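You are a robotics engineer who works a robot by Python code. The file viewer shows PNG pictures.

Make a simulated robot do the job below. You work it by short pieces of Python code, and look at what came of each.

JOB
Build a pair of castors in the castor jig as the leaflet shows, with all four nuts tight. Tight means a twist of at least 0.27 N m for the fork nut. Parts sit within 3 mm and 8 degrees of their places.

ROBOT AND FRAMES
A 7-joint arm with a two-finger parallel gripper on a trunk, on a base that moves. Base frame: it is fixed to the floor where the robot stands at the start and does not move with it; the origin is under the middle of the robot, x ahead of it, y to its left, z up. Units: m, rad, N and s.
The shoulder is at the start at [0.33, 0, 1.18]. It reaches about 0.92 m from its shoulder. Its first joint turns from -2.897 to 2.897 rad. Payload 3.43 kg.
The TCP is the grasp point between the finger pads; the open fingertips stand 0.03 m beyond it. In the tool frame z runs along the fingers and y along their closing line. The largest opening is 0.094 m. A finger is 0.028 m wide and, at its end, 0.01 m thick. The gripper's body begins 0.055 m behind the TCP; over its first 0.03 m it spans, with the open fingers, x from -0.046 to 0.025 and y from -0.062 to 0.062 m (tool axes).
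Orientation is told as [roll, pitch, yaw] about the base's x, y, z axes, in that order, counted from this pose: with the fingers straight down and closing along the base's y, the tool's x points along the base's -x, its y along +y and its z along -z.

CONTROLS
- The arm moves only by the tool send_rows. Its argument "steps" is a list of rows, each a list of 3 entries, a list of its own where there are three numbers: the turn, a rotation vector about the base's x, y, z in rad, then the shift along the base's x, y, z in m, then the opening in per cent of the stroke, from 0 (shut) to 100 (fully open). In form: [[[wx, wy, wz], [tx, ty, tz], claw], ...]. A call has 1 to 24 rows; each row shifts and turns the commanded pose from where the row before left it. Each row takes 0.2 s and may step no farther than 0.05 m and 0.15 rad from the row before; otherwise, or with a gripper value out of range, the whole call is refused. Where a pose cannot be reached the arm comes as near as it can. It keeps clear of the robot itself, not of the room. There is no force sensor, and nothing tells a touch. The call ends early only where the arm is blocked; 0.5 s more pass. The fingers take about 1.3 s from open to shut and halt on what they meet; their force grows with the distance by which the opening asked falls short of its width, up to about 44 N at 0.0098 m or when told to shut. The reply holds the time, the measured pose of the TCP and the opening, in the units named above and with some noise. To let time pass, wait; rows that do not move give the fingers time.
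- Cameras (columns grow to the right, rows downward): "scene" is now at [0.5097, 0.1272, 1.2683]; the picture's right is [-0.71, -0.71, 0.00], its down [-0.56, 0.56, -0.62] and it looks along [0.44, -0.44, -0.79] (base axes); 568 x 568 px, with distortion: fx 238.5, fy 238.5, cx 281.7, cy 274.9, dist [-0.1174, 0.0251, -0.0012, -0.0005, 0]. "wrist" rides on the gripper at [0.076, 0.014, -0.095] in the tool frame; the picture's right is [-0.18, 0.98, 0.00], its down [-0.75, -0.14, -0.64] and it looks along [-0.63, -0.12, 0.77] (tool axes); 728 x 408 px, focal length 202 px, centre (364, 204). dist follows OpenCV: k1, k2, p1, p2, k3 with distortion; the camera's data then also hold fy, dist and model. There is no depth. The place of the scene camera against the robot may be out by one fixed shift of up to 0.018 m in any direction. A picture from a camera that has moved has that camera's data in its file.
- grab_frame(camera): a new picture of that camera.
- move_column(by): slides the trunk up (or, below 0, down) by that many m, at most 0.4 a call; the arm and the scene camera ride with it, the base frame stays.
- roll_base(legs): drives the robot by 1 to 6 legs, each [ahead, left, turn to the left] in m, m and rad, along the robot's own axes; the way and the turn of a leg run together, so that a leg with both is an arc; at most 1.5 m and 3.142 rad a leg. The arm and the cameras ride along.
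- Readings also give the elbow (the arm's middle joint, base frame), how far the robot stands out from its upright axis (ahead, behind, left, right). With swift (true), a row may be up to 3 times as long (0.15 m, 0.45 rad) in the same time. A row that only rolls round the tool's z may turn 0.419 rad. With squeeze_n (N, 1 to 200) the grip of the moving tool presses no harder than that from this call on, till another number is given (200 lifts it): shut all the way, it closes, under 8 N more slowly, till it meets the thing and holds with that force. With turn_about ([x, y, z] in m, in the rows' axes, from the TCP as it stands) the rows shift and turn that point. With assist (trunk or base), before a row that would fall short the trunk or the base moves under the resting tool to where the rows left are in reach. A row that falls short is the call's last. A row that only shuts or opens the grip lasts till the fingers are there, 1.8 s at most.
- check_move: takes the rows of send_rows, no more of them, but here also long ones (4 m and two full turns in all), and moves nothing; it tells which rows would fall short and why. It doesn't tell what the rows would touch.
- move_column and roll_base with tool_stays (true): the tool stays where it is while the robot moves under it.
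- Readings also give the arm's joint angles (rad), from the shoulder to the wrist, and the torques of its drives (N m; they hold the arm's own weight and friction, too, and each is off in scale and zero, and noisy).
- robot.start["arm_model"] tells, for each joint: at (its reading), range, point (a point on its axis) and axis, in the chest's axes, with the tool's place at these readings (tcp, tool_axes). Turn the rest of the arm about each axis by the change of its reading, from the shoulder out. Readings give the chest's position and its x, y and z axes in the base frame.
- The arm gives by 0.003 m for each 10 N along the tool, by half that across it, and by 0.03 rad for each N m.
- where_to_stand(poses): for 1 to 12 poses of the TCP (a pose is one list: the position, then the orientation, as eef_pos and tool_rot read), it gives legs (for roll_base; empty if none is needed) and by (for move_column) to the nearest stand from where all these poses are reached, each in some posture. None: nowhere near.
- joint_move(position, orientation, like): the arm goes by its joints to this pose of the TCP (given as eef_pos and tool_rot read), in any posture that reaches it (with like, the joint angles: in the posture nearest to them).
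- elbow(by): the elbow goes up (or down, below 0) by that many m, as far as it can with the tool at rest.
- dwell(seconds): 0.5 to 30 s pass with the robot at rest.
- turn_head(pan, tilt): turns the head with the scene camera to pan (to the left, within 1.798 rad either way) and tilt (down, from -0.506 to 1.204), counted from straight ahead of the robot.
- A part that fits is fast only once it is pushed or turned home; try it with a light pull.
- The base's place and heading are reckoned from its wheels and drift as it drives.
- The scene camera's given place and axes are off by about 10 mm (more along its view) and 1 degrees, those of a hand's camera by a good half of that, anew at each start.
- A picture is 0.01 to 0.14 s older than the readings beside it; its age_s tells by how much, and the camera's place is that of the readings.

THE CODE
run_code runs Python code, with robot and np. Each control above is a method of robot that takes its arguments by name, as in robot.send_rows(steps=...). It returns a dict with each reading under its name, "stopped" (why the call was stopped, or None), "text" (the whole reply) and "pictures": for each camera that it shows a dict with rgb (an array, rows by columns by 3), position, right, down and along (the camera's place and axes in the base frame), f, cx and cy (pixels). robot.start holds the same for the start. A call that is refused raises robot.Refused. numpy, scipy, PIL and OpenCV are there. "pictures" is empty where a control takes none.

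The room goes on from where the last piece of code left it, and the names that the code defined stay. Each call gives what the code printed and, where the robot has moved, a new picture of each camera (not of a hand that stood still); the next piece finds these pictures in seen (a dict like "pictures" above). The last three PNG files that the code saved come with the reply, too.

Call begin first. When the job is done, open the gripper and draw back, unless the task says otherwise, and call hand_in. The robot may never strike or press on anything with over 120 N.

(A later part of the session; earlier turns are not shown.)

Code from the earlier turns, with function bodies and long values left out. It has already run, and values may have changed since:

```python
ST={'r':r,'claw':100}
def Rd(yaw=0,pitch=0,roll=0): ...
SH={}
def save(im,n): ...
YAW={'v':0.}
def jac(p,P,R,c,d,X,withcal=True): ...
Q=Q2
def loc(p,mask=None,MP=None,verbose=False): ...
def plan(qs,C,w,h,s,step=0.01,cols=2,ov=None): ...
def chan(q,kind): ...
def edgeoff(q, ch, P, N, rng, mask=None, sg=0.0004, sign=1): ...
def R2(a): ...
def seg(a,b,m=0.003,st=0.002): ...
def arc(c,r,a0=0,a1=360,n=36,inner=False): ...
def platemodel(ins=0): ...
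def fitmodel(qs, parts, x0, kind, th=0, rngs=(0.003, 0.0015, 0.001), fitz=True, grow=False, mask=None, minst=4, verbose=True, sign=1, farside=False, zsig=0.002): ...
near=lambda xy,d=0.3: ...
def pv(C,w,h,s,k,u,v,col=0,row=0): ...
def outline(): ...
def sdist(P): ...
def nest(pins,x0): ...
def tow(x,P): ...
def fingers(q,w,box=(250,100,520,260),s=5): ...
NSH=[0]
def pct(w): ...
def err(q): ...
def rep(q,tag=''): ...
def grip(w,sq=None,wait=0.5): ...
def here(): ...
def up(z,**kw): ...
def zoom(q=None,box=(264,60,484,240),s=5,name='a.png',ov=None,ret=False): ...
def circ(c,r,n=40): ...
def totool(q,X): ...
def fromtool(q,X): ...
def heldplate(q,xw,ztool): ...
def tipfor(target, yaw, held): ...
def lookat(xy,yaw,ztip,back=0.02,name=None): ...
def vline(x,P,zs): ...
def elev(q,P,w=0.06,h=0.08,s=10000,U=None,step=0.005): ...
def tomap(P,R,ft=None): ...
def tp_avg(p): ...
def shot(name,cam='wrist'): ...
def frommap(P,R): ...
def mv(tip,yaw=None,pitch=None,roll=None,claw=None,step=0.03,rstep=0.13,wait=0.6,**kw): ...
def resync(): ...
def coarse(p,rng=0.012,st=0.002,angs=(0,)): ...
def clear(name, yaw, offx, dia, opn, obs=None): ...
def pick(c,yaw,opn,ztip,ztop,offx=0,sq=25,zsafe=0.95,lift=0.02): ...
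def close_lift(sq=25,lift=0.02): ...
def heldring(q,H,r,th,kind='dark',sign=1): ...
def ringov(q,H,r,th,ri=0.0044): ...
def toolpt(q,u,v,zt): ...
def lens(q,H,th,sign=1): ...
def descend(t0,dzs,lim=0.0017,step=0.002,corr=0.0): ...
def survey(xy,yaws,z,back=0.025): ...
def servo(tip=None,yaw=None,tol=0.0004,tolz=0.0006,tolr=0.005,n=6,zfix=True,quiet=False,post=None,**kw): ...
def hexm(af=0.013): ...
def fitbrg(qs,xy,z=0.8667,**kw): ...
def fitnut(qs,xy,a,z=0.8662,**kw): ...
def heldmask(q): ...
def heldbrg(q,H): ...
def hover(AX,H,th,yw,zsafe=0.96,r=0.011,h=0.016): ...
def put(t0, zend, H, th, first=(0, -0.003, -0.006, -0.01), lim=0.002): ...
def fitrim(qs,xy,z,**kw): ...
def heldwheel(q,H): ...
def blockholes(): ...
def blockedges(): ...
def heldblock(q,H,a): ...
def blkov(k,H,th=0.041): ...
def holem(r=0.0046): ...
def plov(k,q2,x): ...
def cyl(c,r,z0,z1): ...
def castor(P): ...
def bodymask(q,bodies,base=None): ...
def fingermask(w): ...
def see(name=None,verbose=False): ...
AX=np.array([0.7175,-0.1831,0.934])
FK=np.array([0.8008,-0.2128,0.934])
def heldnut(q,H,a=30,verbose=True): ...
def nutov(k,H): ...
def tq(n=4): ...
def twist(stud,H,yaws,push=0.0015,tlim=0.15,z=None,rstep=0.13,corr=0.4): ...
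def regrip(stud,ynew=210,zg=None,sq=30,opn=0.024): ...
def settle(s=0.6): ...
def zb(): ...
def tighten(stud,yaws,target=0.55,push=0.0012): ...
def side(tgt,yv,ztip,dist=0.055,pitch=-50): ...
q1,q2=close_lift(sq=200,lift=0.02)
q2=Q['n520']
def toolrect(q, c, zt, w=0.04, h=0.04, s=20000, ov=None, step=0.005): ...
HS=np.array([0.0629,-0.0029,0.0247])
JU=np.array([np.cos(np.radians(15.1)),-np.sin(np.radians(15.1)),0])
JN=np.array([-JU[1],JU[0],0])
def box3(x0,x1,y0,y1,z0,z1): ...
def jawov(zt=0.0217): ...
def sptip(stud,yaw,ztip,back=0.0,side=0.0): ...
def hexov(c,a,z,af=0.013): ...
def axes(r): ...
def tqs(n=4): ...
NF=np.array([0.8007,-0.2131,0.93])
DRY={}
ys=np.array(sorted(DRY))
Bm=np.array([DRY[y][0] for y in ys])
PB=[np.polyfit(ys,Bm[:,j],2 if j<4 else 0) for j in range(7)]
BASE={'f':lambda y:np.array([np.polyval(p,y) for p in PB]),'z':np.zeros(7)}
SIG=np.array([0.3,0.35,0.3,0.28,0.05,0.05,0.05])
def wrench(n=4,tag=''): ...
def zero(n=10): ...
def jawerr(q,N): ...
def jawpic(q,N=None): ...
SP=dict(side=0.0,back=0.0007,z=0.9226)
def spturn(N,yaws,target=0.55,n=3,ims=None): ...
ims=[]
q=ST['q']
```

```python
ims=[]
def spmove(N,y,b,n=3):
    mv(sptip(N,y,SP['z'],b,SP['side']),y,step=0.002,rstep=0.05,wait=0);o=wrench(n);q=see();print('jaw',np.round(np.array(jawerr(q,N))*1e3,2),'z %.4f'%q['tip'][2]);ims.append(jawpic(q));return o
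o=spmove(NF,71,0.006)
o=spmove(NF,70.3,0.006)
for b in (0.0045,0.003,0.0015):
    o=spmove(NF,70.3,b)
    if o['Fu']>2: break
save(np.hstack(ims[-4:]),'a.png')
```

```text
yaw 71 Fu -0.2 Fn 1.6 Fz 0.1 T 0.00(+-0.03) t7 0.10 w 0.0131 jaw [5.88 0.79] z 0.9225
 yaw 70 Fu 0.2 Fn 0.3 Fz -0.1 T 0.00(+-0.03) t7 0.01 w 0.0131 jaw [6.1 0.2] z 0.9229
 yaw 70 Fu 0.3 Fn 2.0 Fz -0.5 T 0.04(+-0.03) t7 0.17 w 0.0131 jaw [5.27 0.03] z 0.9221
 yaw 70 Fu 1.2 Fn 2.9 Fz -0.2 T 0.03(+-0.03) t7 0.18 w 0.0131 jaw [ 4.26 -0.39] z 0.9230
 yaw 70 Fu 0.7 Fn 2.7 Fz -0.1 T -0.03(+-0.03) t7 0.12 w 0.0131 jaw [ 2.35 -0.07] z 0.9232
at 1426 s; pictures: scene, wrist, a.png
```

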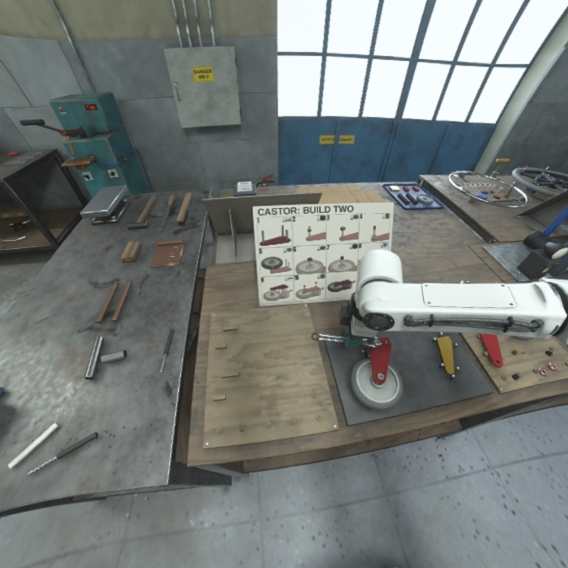

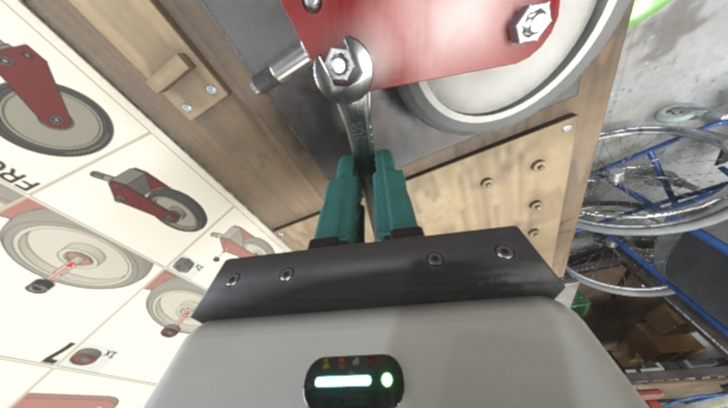

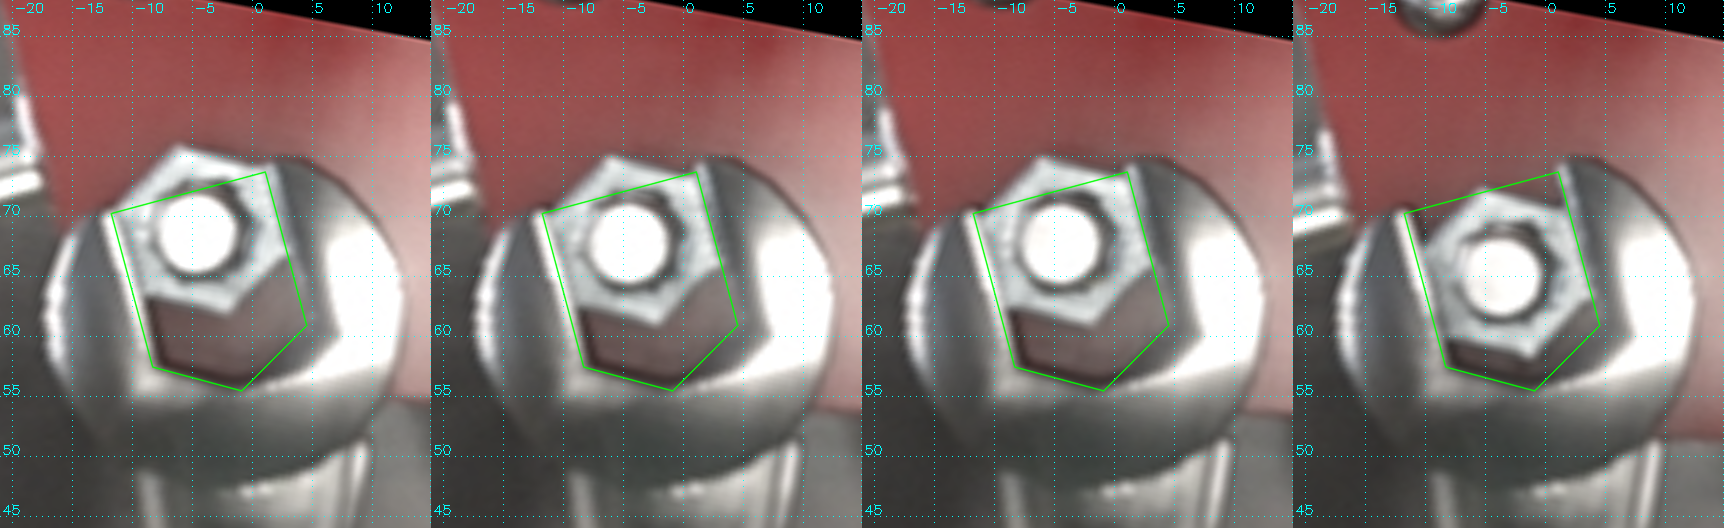

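```python
SP.update(side=0.0004,back=0.001);ims=[]
o=spturn(NF,[70,67,64,60,55,50,45],ims=ims,target=0.5)
save(np.hstack(ims[:1]+ims[-3:]),'a.png')
```

```text
yaw 70 Fu 0.1 Fn 0.2 Fz 0.5 T 0.00(+-0.03) t7 0.01 w 0.0131 jaw [1.45 0.2 ] z 0.9229 rot 5.0 side 0.40
 yaw 67 Fu 0.2 Fn -1.6 Fz 0.6 T 0.31(+-0.03) t7 0.20 w 0.0131 jaw [1.69 0.6 ] z 0.9224 rot 6.7 side 0.43
 yaw 64 Fu 1.3 Fn -2.6 Fz 0.1 T 0.45(+-0.03) t7 0.27 w 0.0131 jaw [1.29 0.37] z 0.9227 rot 7.1 side 0.22
 yaw 60 Fu 2.5 Fn 0.9 Fz -1.9 T 0.39(+-0.03) t7 0.40 w 0.0131 jaw [1.08 0.29] z 0.9230 rot 12.4 side -0.11
 yaw 55 Fu -0.5 Fn -0.7 Fz -1.5 T 0.40(+-0.03) t7 0.36 w 0.0131 jaw [1.35 0.47] z 0.9229 rot 10.8 side 0.01
 yaw 50 Fu 0.9 Fn -1.3 Fz -2.4 T 0.48(+-0.03) t7 0.39 w 0.0131 jaw [1.15 0.35] z 0.9229 rot 12.9 side -0.08
 yaw 45 Fu -0.1 Fn 0.3 Fz -1.8 T 0.44(+-0.03) t7 0.46 w 0.0131 jaw [1.55 0.5 ] z 0.9227 rot 15.5 side -0.24
at 1441 s; pictures: scene, wrist, a.png
```

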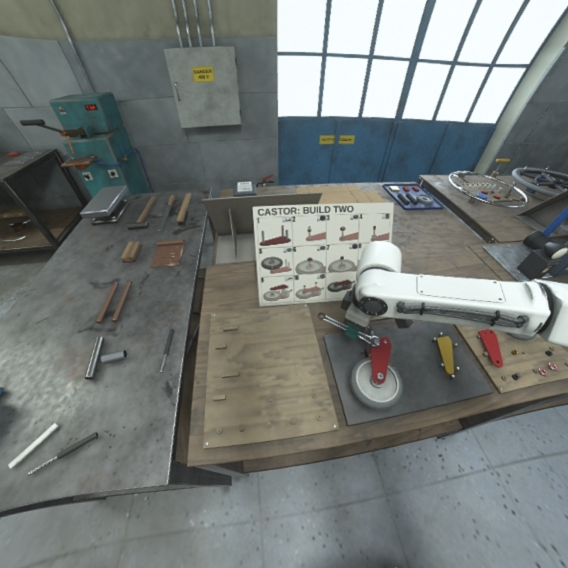

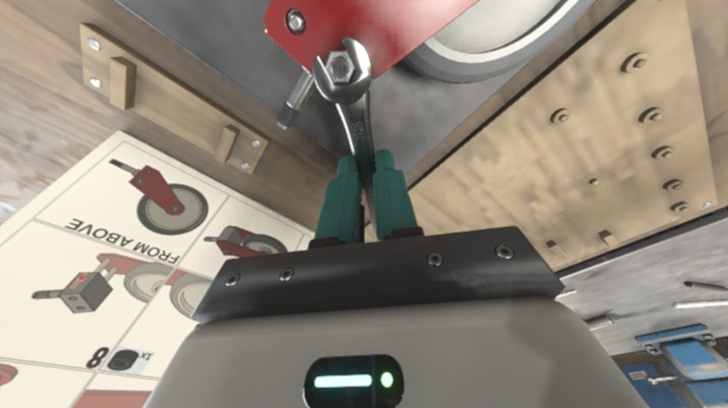

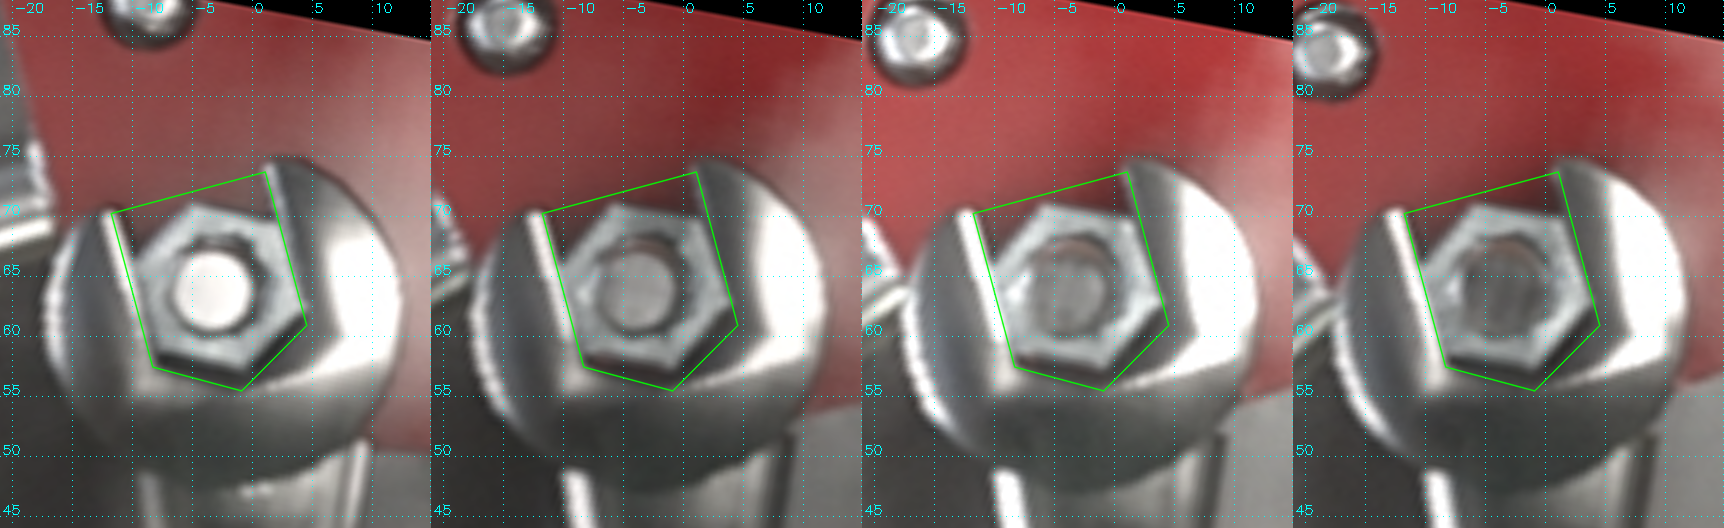

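```python
ims=[]
o=spturn(NF,[40,34,28,22,16,10],ims=ims,target=0.6,n=4)
save(np.hstack(ims[:1]+ims[-3:]),'a.png')
```

```text
yaw 40 Fu 0.1 Fn -1.4 Fz -1.9 T 0.66(+-0.03) t7 0.57 w 0.0131 jaw [1.42 0.56] z 0.9227 rot 20.7 side -0.21
at 1444 s; pictures: scene, wrist, a.png
```

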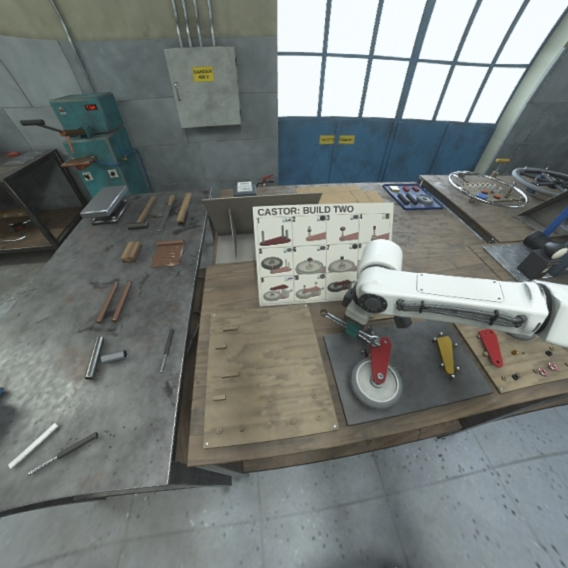

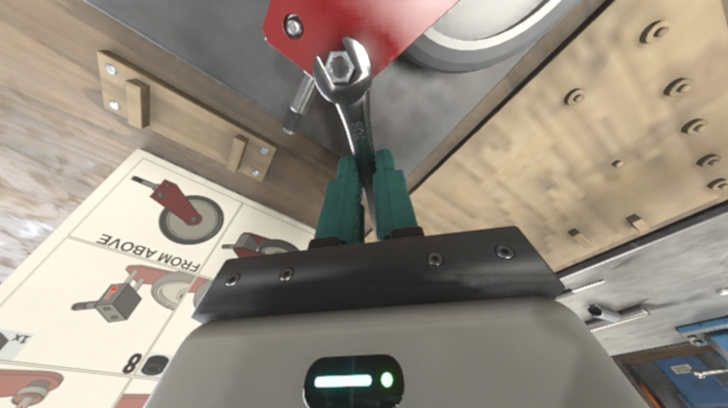

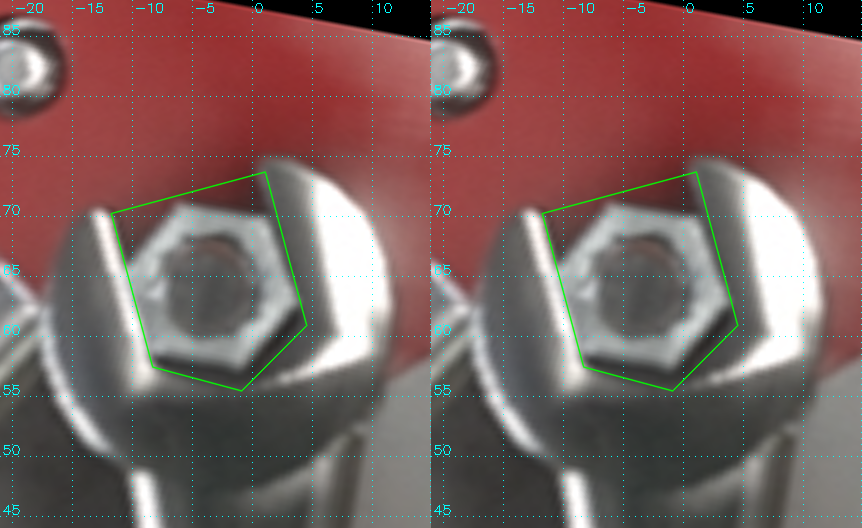

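```python
ims=[];SP['side']=0.0002
o=spmove(NF,44,0.001);o=spmove(NF,47,0.001)
q=ST['q'];x=fitnut([q],NF[:2],-26,z=0.930,fitz=False)
save(np.hstack(ims+[plan([q],[FK[0],FK[1],0.930],0.044,0.044,12000,0.005,cols=1,ov=[hexov(x,np.degrees(x[3]),0.93)])[:ims[0].shape[0]]]),'a.png')
```

```text
yaw 44 Fu -0.3 Fn 1.1 Fz -0.7 T -0.00(+-0.03) t7 0.06 w 0.0131 jaw [1.45 0.77] z 0.9218
 yaw 47 Fu 0.1 Fn 1.5 Fz -0.2 T -0.04(+-0.03) t7 0.04 w 0.0131 jaw [1.37 0.78] z 0.9222
fit [ 0.8014 -0.2134  0.93  ] ang -28.31 grow -0.14 n 76 med 0.09 parts [0.04, 0.04, -0.01, 0.06, 0.08, None, -0.23]
at 1448 s; pictures: scene, wrist, a.png
```

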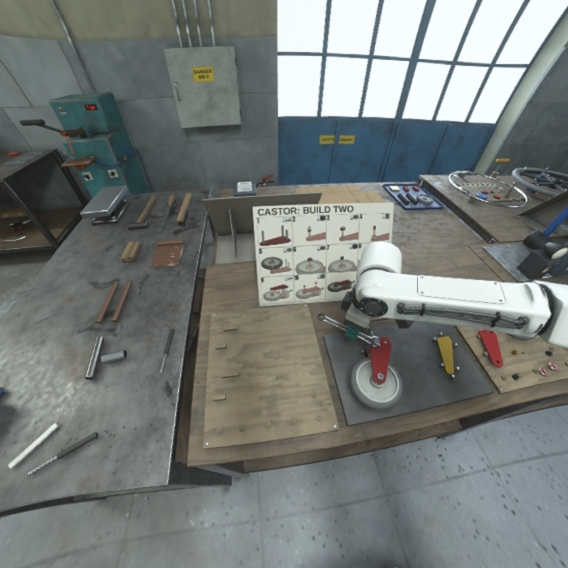

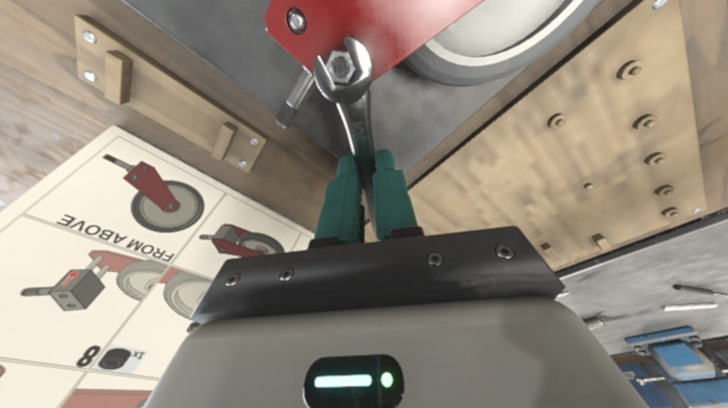

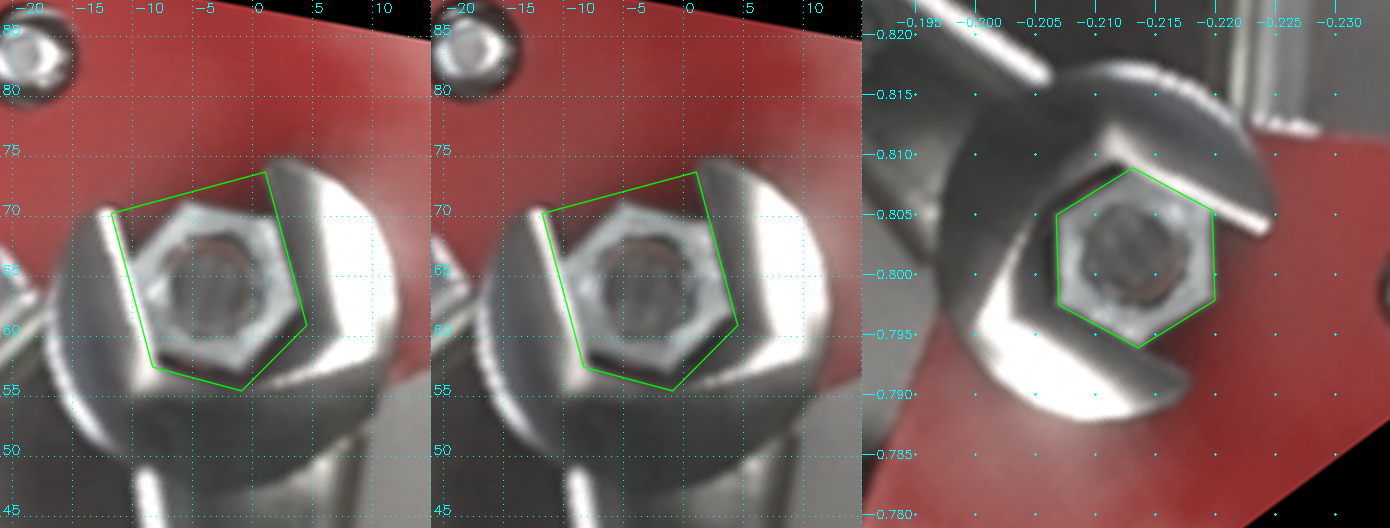

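```python
ims=[];SP['side']=0.0007
for b in (0.001,0.006,0.012,0.02):
    o=spmove(NF,45.3,b,n=2)
    if abs(o['Fu'])>3: break
else:
    up(0.945,step=0.01)
    NA=np.array([AX[0],AX[1],0.9305])
    mv(sptip(NA,93,0.945,0.016),93)
    q=servo(sptip(NA,93,0.94,0.016),93,tolr=0.007)
    x=fitnut([q],NA[:2],20,z=0.9305,fitz=False)
    save(np.hstack([zoom(q,box=(290,0,400,110),s=6,ret=True),plan([q],NA,0.033,0.033,20000,0.005,cols=1,ov=[hexov(x,np.degrees(x[3]),0.93)])]),'a.png')
```

```text
yaw 45 Fu 0.2 Fn -0.1 Fz 0.2 T 0.03(+-0.04) t7 0.02 w 0.0131 jaw [1.3  1.07] z 0.9221
 yaw 45 Fu 0.0 Fn 0.4 Fz -0.2 T 0.02(+-0.04) t7 0.04 w 0.0131 jaw [6.42 0.54] z 0.9218
 yaw 45 Fu 0.1 Fn -1.1 Fz -0.1 T 0.01(+-0.04) t7 -0.06 w 0.0131 jaw [11.8   0.92] z 0.9223
 yaw 45 Fu 0.3 Fn 0.1 Fz 0.1 T 0.01(+-0.04) t7 0.02 w 0.0131 jaw [20.16  1.34] z 0.9229
servo2 n586 n 136 tip [ 0.7068 -0.1046  0.9401] err [0.14 0.31 0.11] rot [-4.2 -2.2 -0.3] sd [0.12 0.16 0.21] w 0.0131
fit [ 0.7187 -0.1827  0.9305] ang 7.46 grow -0.13 n 84 med 0.15 parts [0.08, 0.09, 0.11, 0.04, 0.17, 0.03, -0.38]
at 1464 s; pictures: scene, wrist, a.png
```

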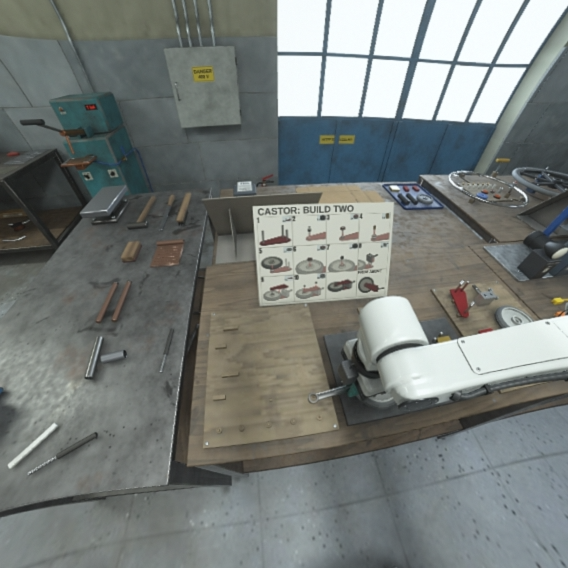

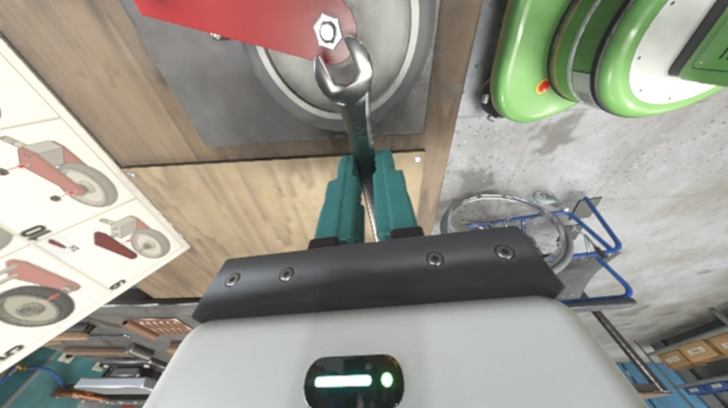

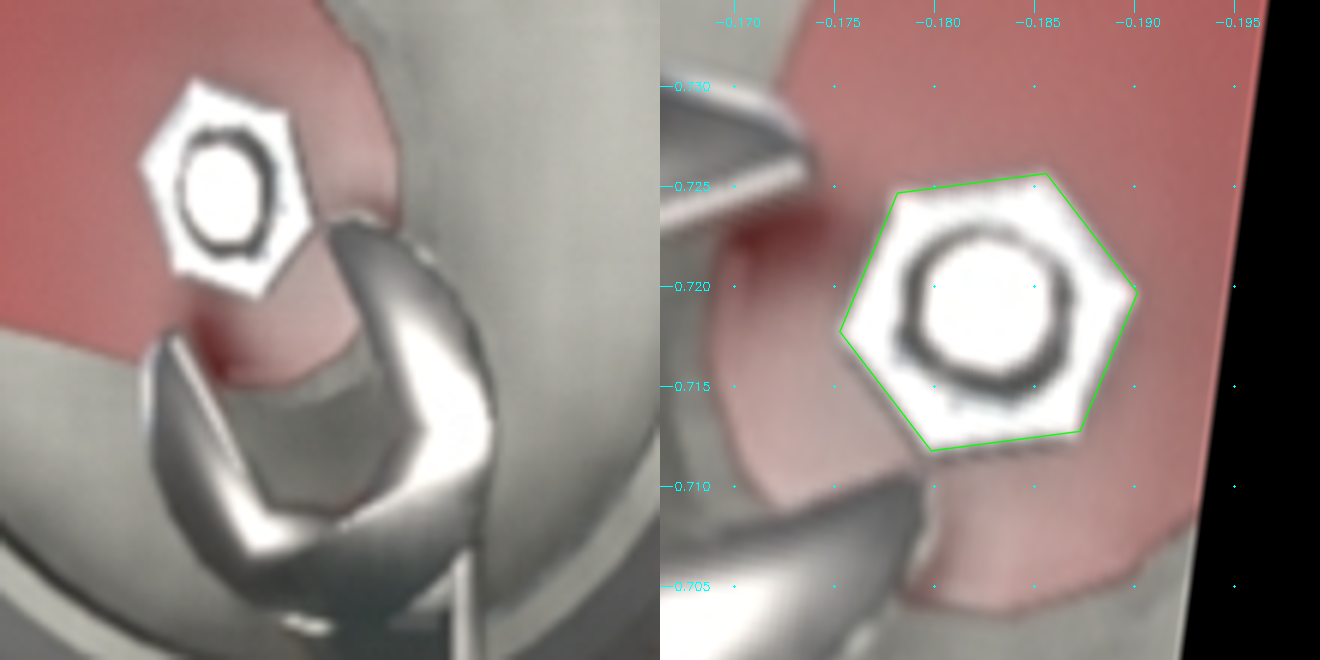

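```python
NA=np.array([0.7187,-0.1827,0.9305])
def dry(N,ys,z=0.94):
    B=[]
    for y in ys:
        mv(sptip(N,y,z),y,wait=0,rstep=0.08);B.append(tqs(5)[0])
    B=np.array(B);P=[np.polyfit(ys,B[:,j],min(2,len(ys)-2) if j<4 else 0) for j in range(7)]
    BASE['f']=lambda y:np.array([np.polyval(p,y) for p in P]);BASE['z']=np.zeros(7);print(np.round(B,2))
def engage(N,y,z=0.9228):
    global ims
    SP.update(side=0.0,back=0.001,z=z);ims=[]
    mv(sptip(N,y,0.94,0.019),y)
    q=servo(sptip(N,y,0.930,0.019),y,tolr=0.007,n=3)
    q=servo(sptip(N,y,z,0.019),y,tolr=0.007,step=0.004);zero(8)
    for b in (0.014,0.012,0.010,0.008,0.006,0.0045,0.003,0.002,0.001):
        o=spmove(N,y,b,n=3);SP['side']+=np.clip(0.6*0.00025*o['Fn'],-0.0005,0.0005)
        if o['Fu']>2.2: print('BLOCKED');return False
    return True
dry(NA,[81,70,59,48,37,26,15])
ok=engage(NA,81.0,0.9232)
save(np.hstack(ims[:1]+ims[-3:]),'a.png')
```

```text
[[ 1.16 14.67  9.07  4.05 -0.97 -0.34 -0.25]
 [ 1.4  14.87  9.39  4.4  -0.94 -0.32 -0.27]
 [ 1.44 14.81  9.36  4.22 -0.95 -0.3  -0.3 ]
 [ 1.47 14.77  9.7   4.27 -0.92 -0.32 -0.24]
 [ 1.36 15.01  9.57  4.55 -0.95 -0.35 -0.28]
 [ 1.42 15.04  9.78  4.32 -0.97 -0.3  -0.27]
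 [ 1.61 15.25  9.92  4.54 -0.99 -0.29 -0.27]]
servo1 n588 n 97 tip [ 0.7235 -0.1015  0.9303] err [-0.17 -0.25  0.34] rot [-3.2 -2.8 -3.4] sd [0.17 0.16 0.22] w 0.0131
servo4 n593 n 92 tip [ 0.7236 -0.1011  0.9232] err [-0.06  0.12 -0.  ] rot [-3.1 -2.4 -3. ] sd [0.17 0.16 0.21] w 0.0131
zero [ 0.14 -0.33 -0.18  0.51 -0.01 -0.02  0.03]
 yaw 81 Fu -0.0 Fn 0.0 Fz -0.1 T -0.02(+-0.03) t7 -0.02 w 0.0131 jaw [14.26  0.07] z 0.9233
 yaw 81 Fu -0.4 Fn 0.3 Fz 0.4 T -0.00(+-0.03) t7 0.02 w 0.0131 jaw [12.06  0.16] z 0.9233
 yaw 81 Fu 0.2 Fn -0.3 Fz -0.6 T 0.01(+-0.03) t7 -0.02 w 0.0131 jaw [ 9.95 -0.  ] z 0.9231
 yaw 81 Fu 0.4 Fn 0.4 Fz -0.8 T -0.03(+-0.03) t7 -0.01 w 0.0131 jaw [ 7.41 -0.13] z 0.9240
 yaw 81 Fu 0.3 Fn -1.1 Fz -0.2 T 0.04(+-0.03) t7 -0.05 w 0.0131 jaw [5.79 0.37] z 0.9239
 yaw 81 Fu 0.2 Fn -0.3 Fz -0.7 T -0.03(+-0.03) t7 -0.05 w 0.0131 jaw [4.77 0.38] z 0.9235
 yaw 81 Fu 0.0 Fn 0.4 Fz -0.1 T 0.01(+-0.03) t7 0.03 w 0.0131 jaw [3.03 0.14] z 0.9238
 yaw 81 Fu -0.3 Fn 0.6 Fz 0.9 T -0.02(+-0.03) t7 0.01 w 0.0131 jaw [ 1.69 -0.04] z 0.9235
 yaw 81 Fu 0.2 Fn 0.8 Fz 0.6 T -0.02(+-0.03) t7 0.02 w 0.0131 jaw [ 1.09 -0.02] z 0.9237
at 1522 s; pictures: scene, wrist, a.png
```

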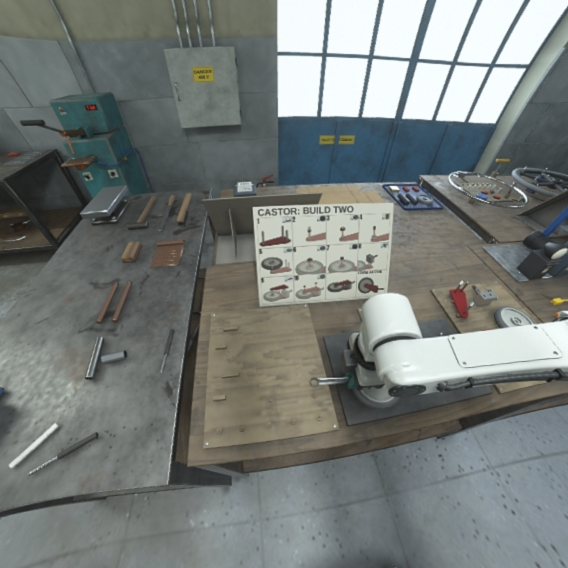

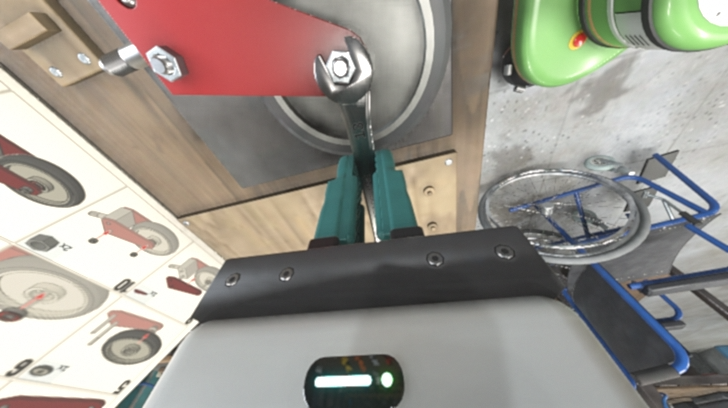

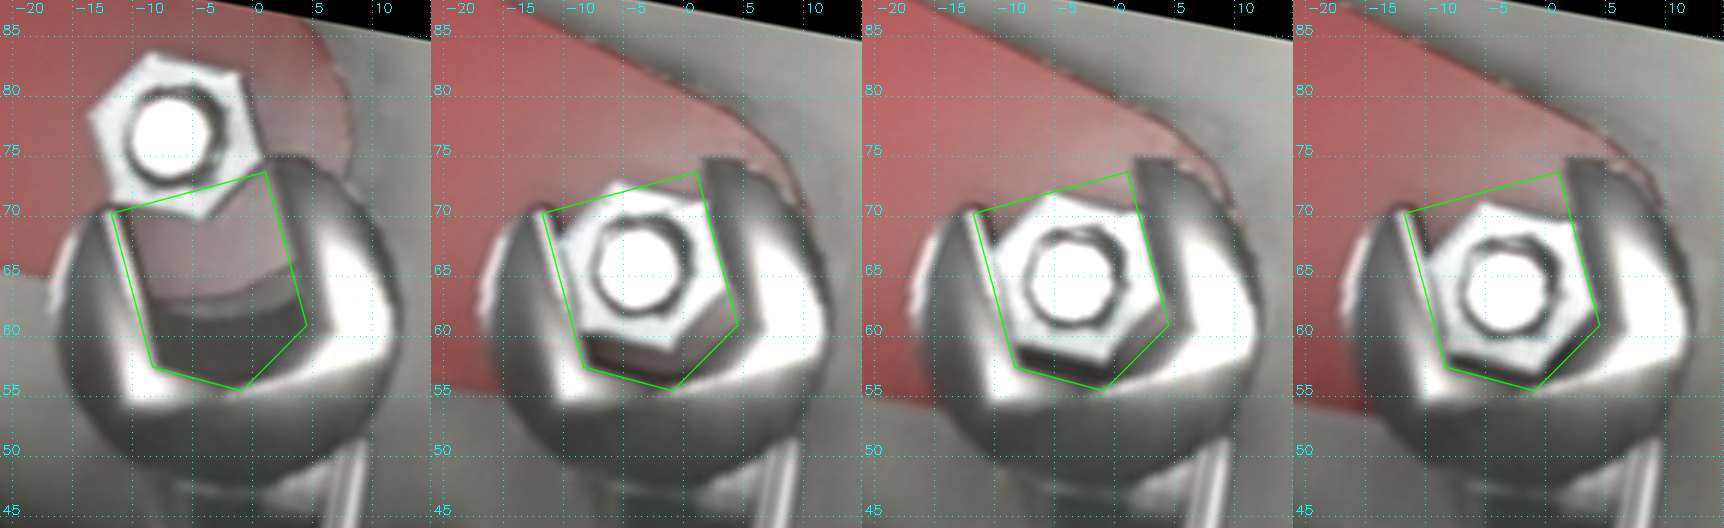

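```python
ims=[];SP['z']=0.9228
o=spturn(NA,[78,76,73,70,66,62,58,54,50,46,42,38,34,30,26],ims=ims,target=0.56,n=4)
save(np.hstack(ims[:1]+ims[-3:]),'a.png')
```

```text
yaw 78 Fu 0.2 Fn 0.6 Fz -0.6 T -0.02(+-0.03) t7 0.02 w 0.0131 jaw [ 0.74 -0.11] z 0.9235 rot -1.5 side 0.14
 yaw 76 Fu 1.5 Fn -0.6 Fz -1.4 T 0.25(+-0.03) t7 0.19 w 0.0131 jaw [1.19 0.02] z 0.9233 rot 4.1 side 0.22
 yaw 73 Fu 0.9 Fn -1.9 Fz -2.6 T 0.31(+-0.03) t7 0.17 w 0.0131 jaw [1.18 0.35] z 0.9229 rot 4.0 side 0.14
 yaw 70 Fu 0.7 Fn -0.2 Fz -2.3 T 0.35(+-0.03) t7 0.32 w 0.0131 jaw [1.3  0.21] z 0.9229 rot 10.5 side -0.10
 yaw 66 Fu 0.9 Fn -0.2 Fz -2.5 T 0.45(+-0.03) t7 0.42 w 0.0131 jaw [1.24 0.08] z 0.9230 rot 8.1 side -0.13
 yaw 62 Fu -0.1 Fn -1.3 Fz -1.2 T 0.47(+-0.03) t7 0.38 w 0.0131 jaw [1.1  0.35] z 0.9230 rot 7.7 side -0.16
 yaw 58 Fu 2.0 Fn 0.6 Fz -1.0 T 0.47(+-0.03) t7 0.49 w 0.0131 jaw [1.04 0.22] z 0.9230 rot 17.0 side -0.32
 yaw 54 Fu 2.4 Fn -4.9 Fz -0.7 T 1.35(+-0.03) t7 1.00 w 0.0134 jaw [ 1.54 -0.75] z 0.9231 rot 34.8 side -0.24
at 1544 s; pictures: scene, wrist, a.png
```

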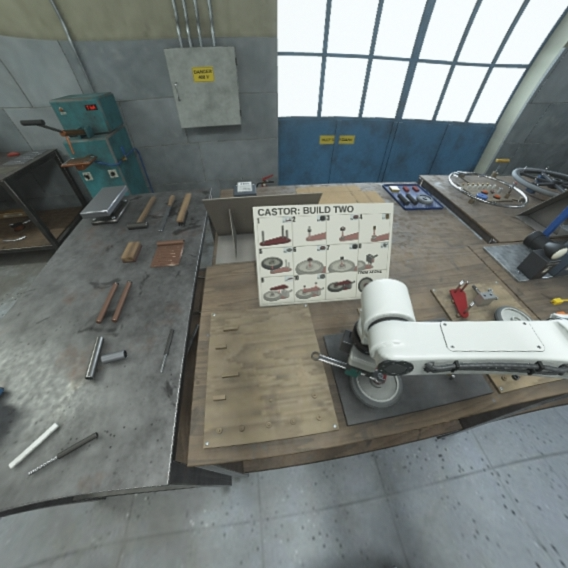

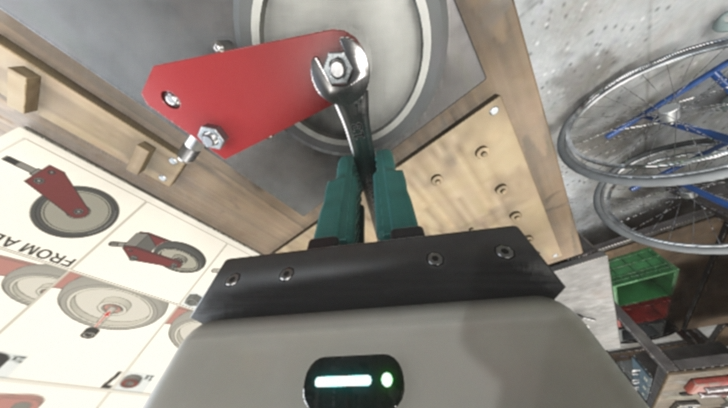

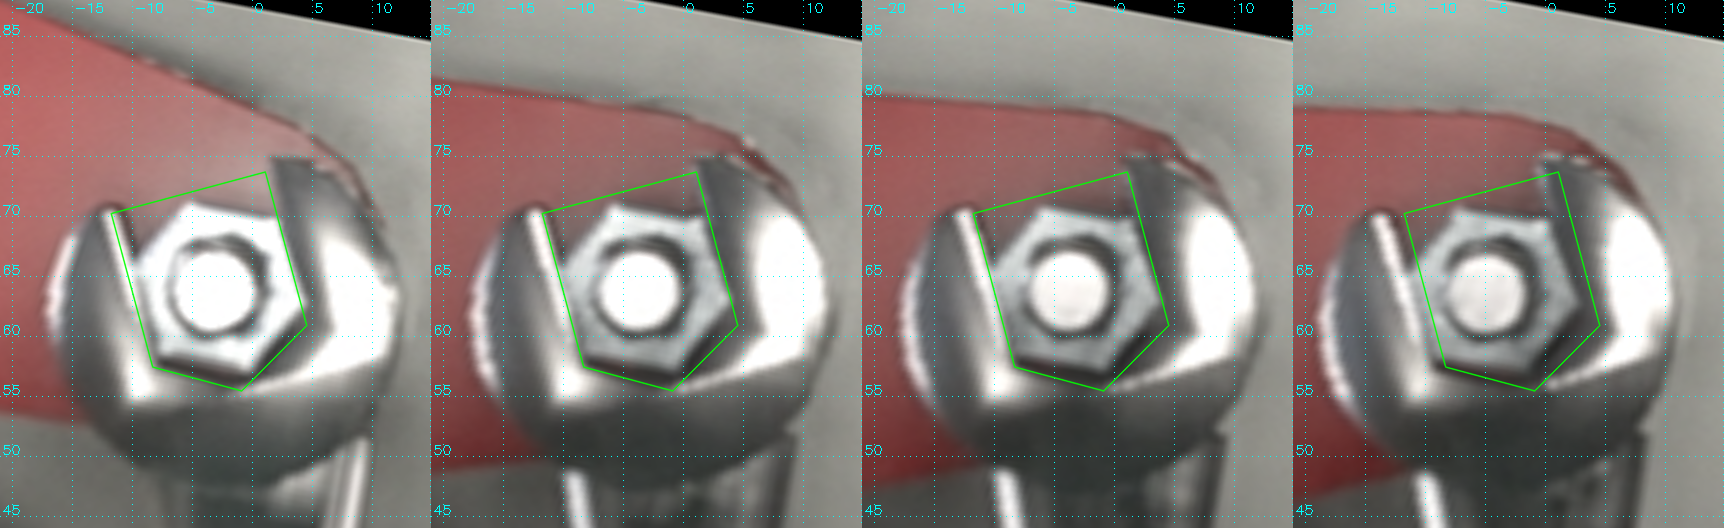

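```python
ims=[];SP['side']=0.0002
o=spmove(NA,59,0.001,n=2);o=spmove(NA,63,0.001)
q=ST['q'];x=fitnut([q],NA[:2],-11,z=0.930,fitz=False)
y=np.degrees(x[3])+73.6;print(y)
if abs(y-63)<3:
  for b in (0.001,0.005,0.009,0.014,0.02):
    o=spmove(NA,y,b,n=2);SP['side']+=np.clip(0.6*0.00025*o['Fn'],-0.0005,0.0005)
    if abs(o['Fu'])>3: break
  else: up(0.96,step=0.01)
save(np.hstack(ims[1:3]+ims[-2:]),'a.png')
```

```text
yaw 59 Fu 2.8 Fn -0.9 Fz -0.3 T 0.30(+-0.04) t7 0.20 w 0.0132 jaw [1.09 0.28] z 0.9232
 yaw 63 Fu -0.1 Fn 0.5 Fz -0.5 T -0.04(+-0.03) t7 -0.02 w 0.0132 jaw [0.19 0.26] z 0.9239
fit [ 0.7186 -0.1836  0.93  ] ang -8.78 grow -0.25 n 76 med 0.14 parts [0.07, 0.02, 0.06, -0.03, 0.22, -0.44, -0.34]
64.82483210737556
 yaw 65 Fu 0.1 Fn -1.2 Fz -0.4 T -0.01(+-0.04) t7 -0.11 w 0.0132 jaw [1.24 0.54] z 0.9230
 yaw 65 Fu -0.2 Fn -0.7 Fz -0.9 T -0.00(+-0.04) t7 -0.05 w 0.0132 jaw [4.85 0.53] z 0.9228
 yaw 65 Fu -0.1 Fn -0.8 Fz 0.4 T -0.03(+-0.04) t7 -0.08 w 0.0132 jaw [8.29 0.49] z 0.9228
 yaw 65 Fu 0.0 Fn 0.5 Fz 0.0 T 0.00(+-0.04) t7 0.01 w 0.0132 jaw [12.6  0.1] z 0.9238
 yaw 65 Fu -0.2 Fn 0.3 Fz 0.7 T -0.00(+-0.04) t7 0.01 w 0.0132 jaw [19.71  0.03] z 0.9226
at 1560 s; pictures: scene, wrist, a.png
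```

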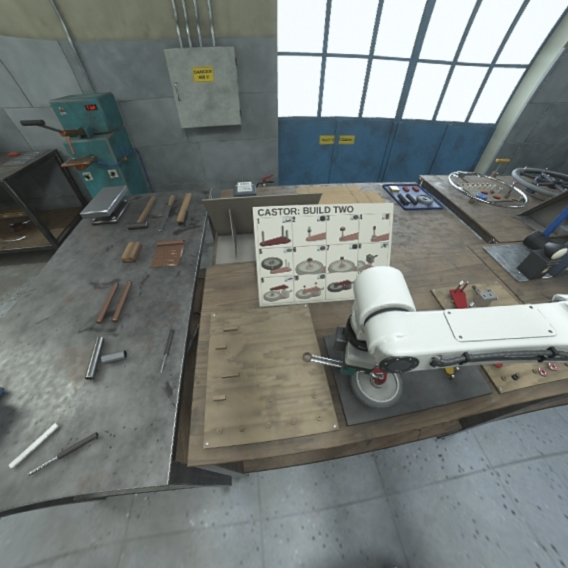

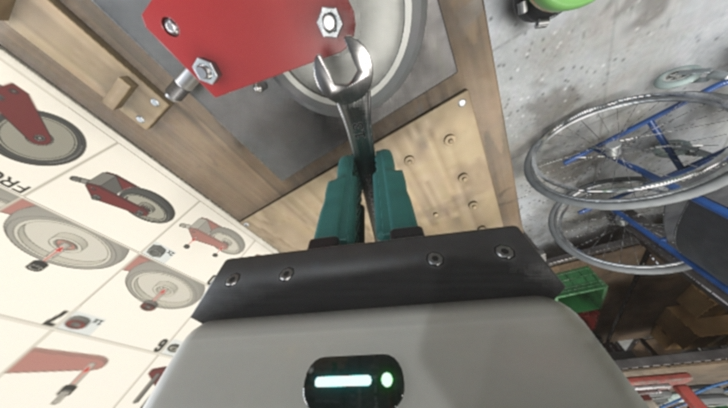

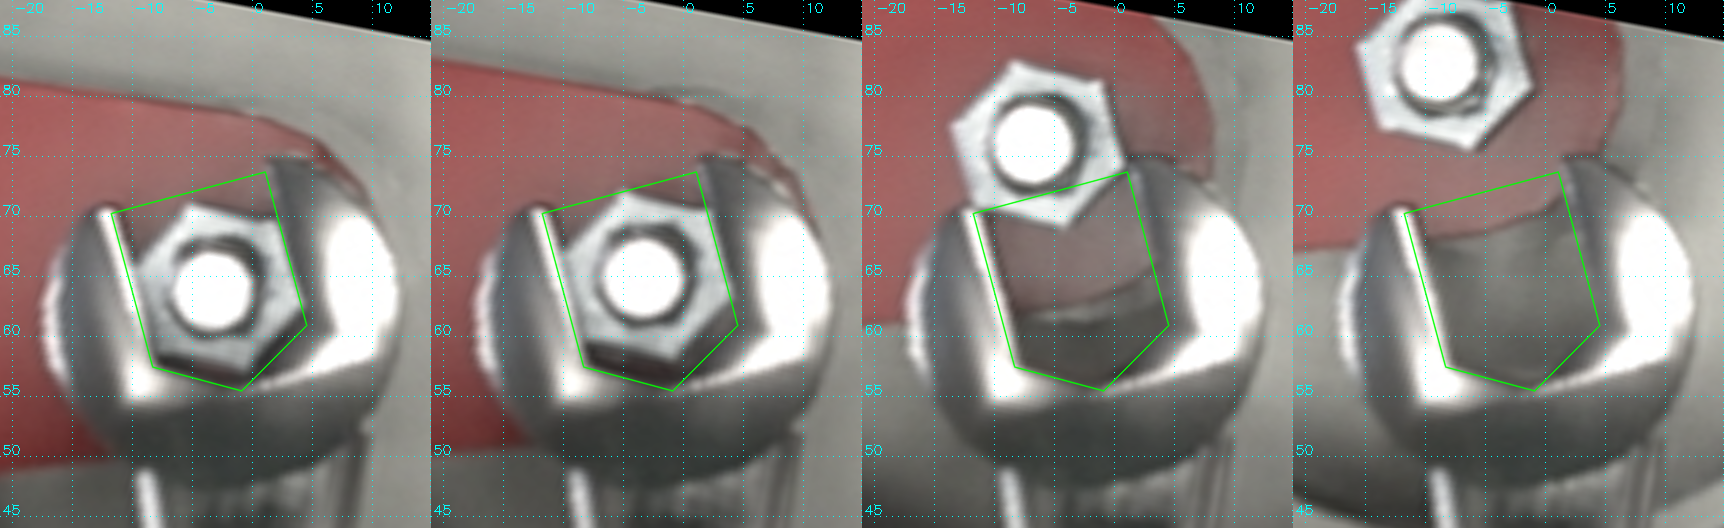

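```python
qs1=q1;qs2=q2
mv([0.9243,-0.324,0.96],86.6,step=0.02)
mv([0.9243,-0.324,0.8868],86.6,step=0.01)
q=see();rep(q);print(qs2['tip'],qs2['n'],ST['r']['eef_pos'])
print(SH['n520'].keys())
save(np.vstack([np.hstack([qs2['rgb'][:200,240:500],q['rgb'][:200,240:500]]).repeat(3,0).repeat(3,1)]),'a.png')
```

```text
n618 n 1 tip [ 0.9246 -0.3236  0.8874] err [0.28 0.36 0.61] rot [-1.4 -0.7 -2. ] sd [0.52 0.48 0.46] w 0.0132
[ 0.9246 -0.3223  0.8865] 1 [0.9247, -0.3235, 0.9179]
dict_keys(['position', 'right', 'down', 'along', 'f', 'cx', 'cy', 'age_s', 'rgb', 'tcp', 'R', 'w', 'cp', 'cR', 'ft', 'mask'])
at 1567 s; pictures: scene, wrist, a.png
```

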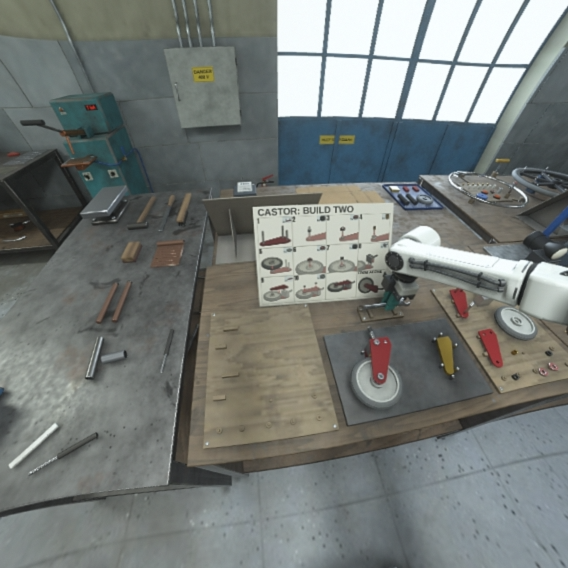

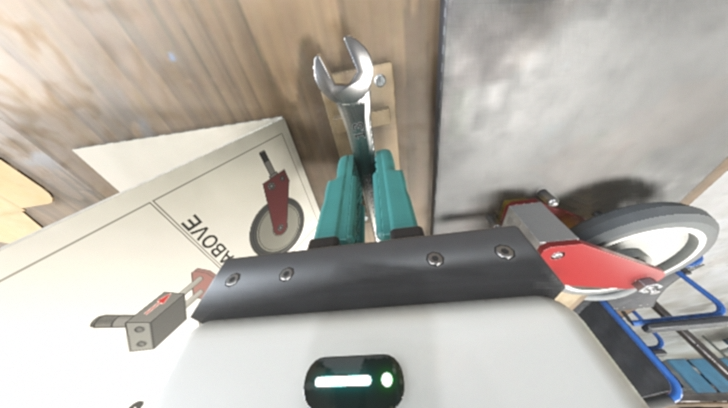

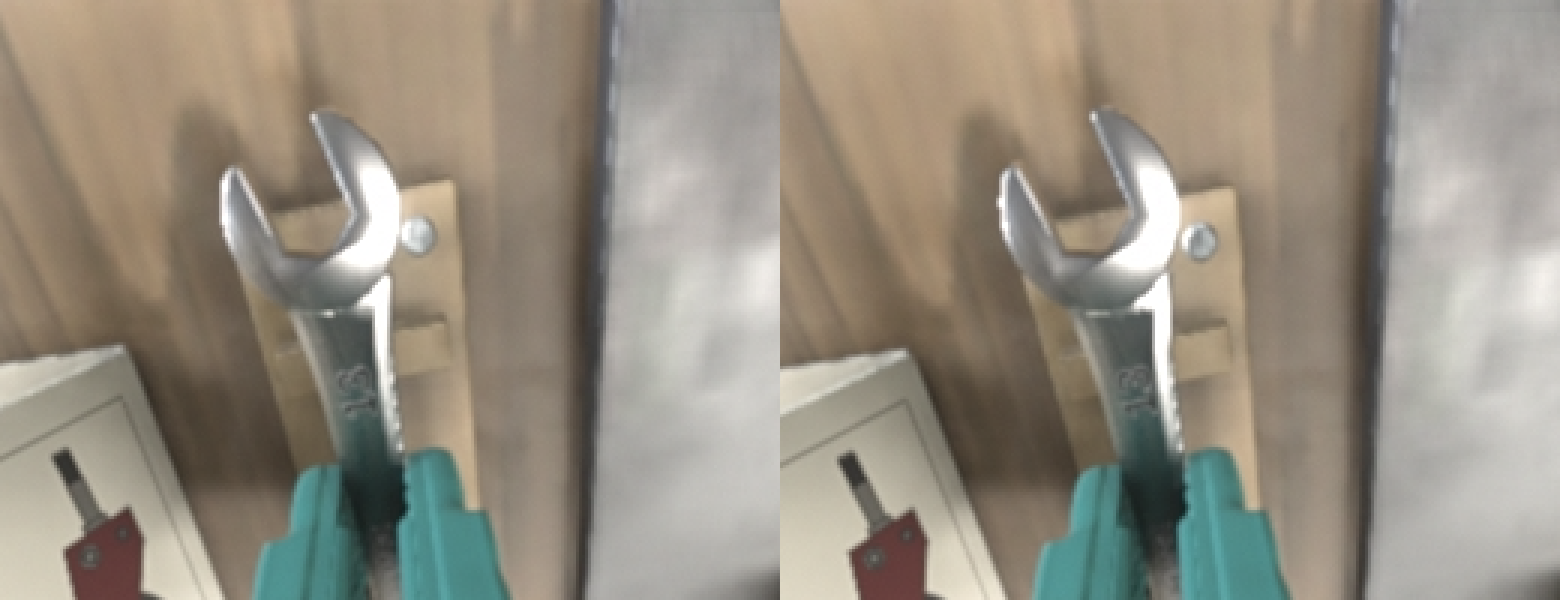

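```python
mv([0.9243,-0.324,0.872],86.6,step=0.004)
m0=tqs(6)[0];BASE['f']=lambda y:m0;BASE['z']=np.zeros(7)
for z in (0.869,0.8675,0.8665,0.8657,0.865):
    mv([0.9243,-0.324,z],86.6,step=0.002,wait=0);m=tqs(4)[0];Ps,As,tcp=axes(ST['r']);Jz=np.cross(As,tcp-Ps)[:,2];wz=(Jz/SIG**2)@(m-m0)/((Jz/SIG**2)@Jz)
    q=see();print(z,'Fz %.1f'%wz,q['tip'],ST['r']['eef_pos'])
    if wz<-1.3: break
qb=q
grip(0.028,sq=200);q=see();qc=q
up(0.90,step=0.006);q=see()
save(np.vstack([np.hstack([k['rgb'][:200,240:500] for k in ks]) for ks in ((qs1,qb),(qc,q))]).repeat(2,0).repeat(2,1),'a.png')
```

```text
0.869 Fz 0.3 [ 0.9246 -0.3243  0.8703] [0.9251, -0.324, 0.9004]
0.8675 Fz 0.2 [ 0.9254 -0.3241  0.8688] [0.9251, -0.3241, 0.8991]
0.8665 Fz 0.4 [ 0.9262 -0.3241  0.8683] [0.9261, -0.3238, 0.8986]
0.8657 Fz -0.0 [ 0.9259 -0.3242  0.8668] [0.9261, -0.3247, 0.8969]
0.865 Fz -1.6 [ 0.9261 -0.3245  0.8667] [0.9263, -0.3249, 0.8967]
grip 0.0285
at 1588 s; pictures: scene, wrist, a.png
```

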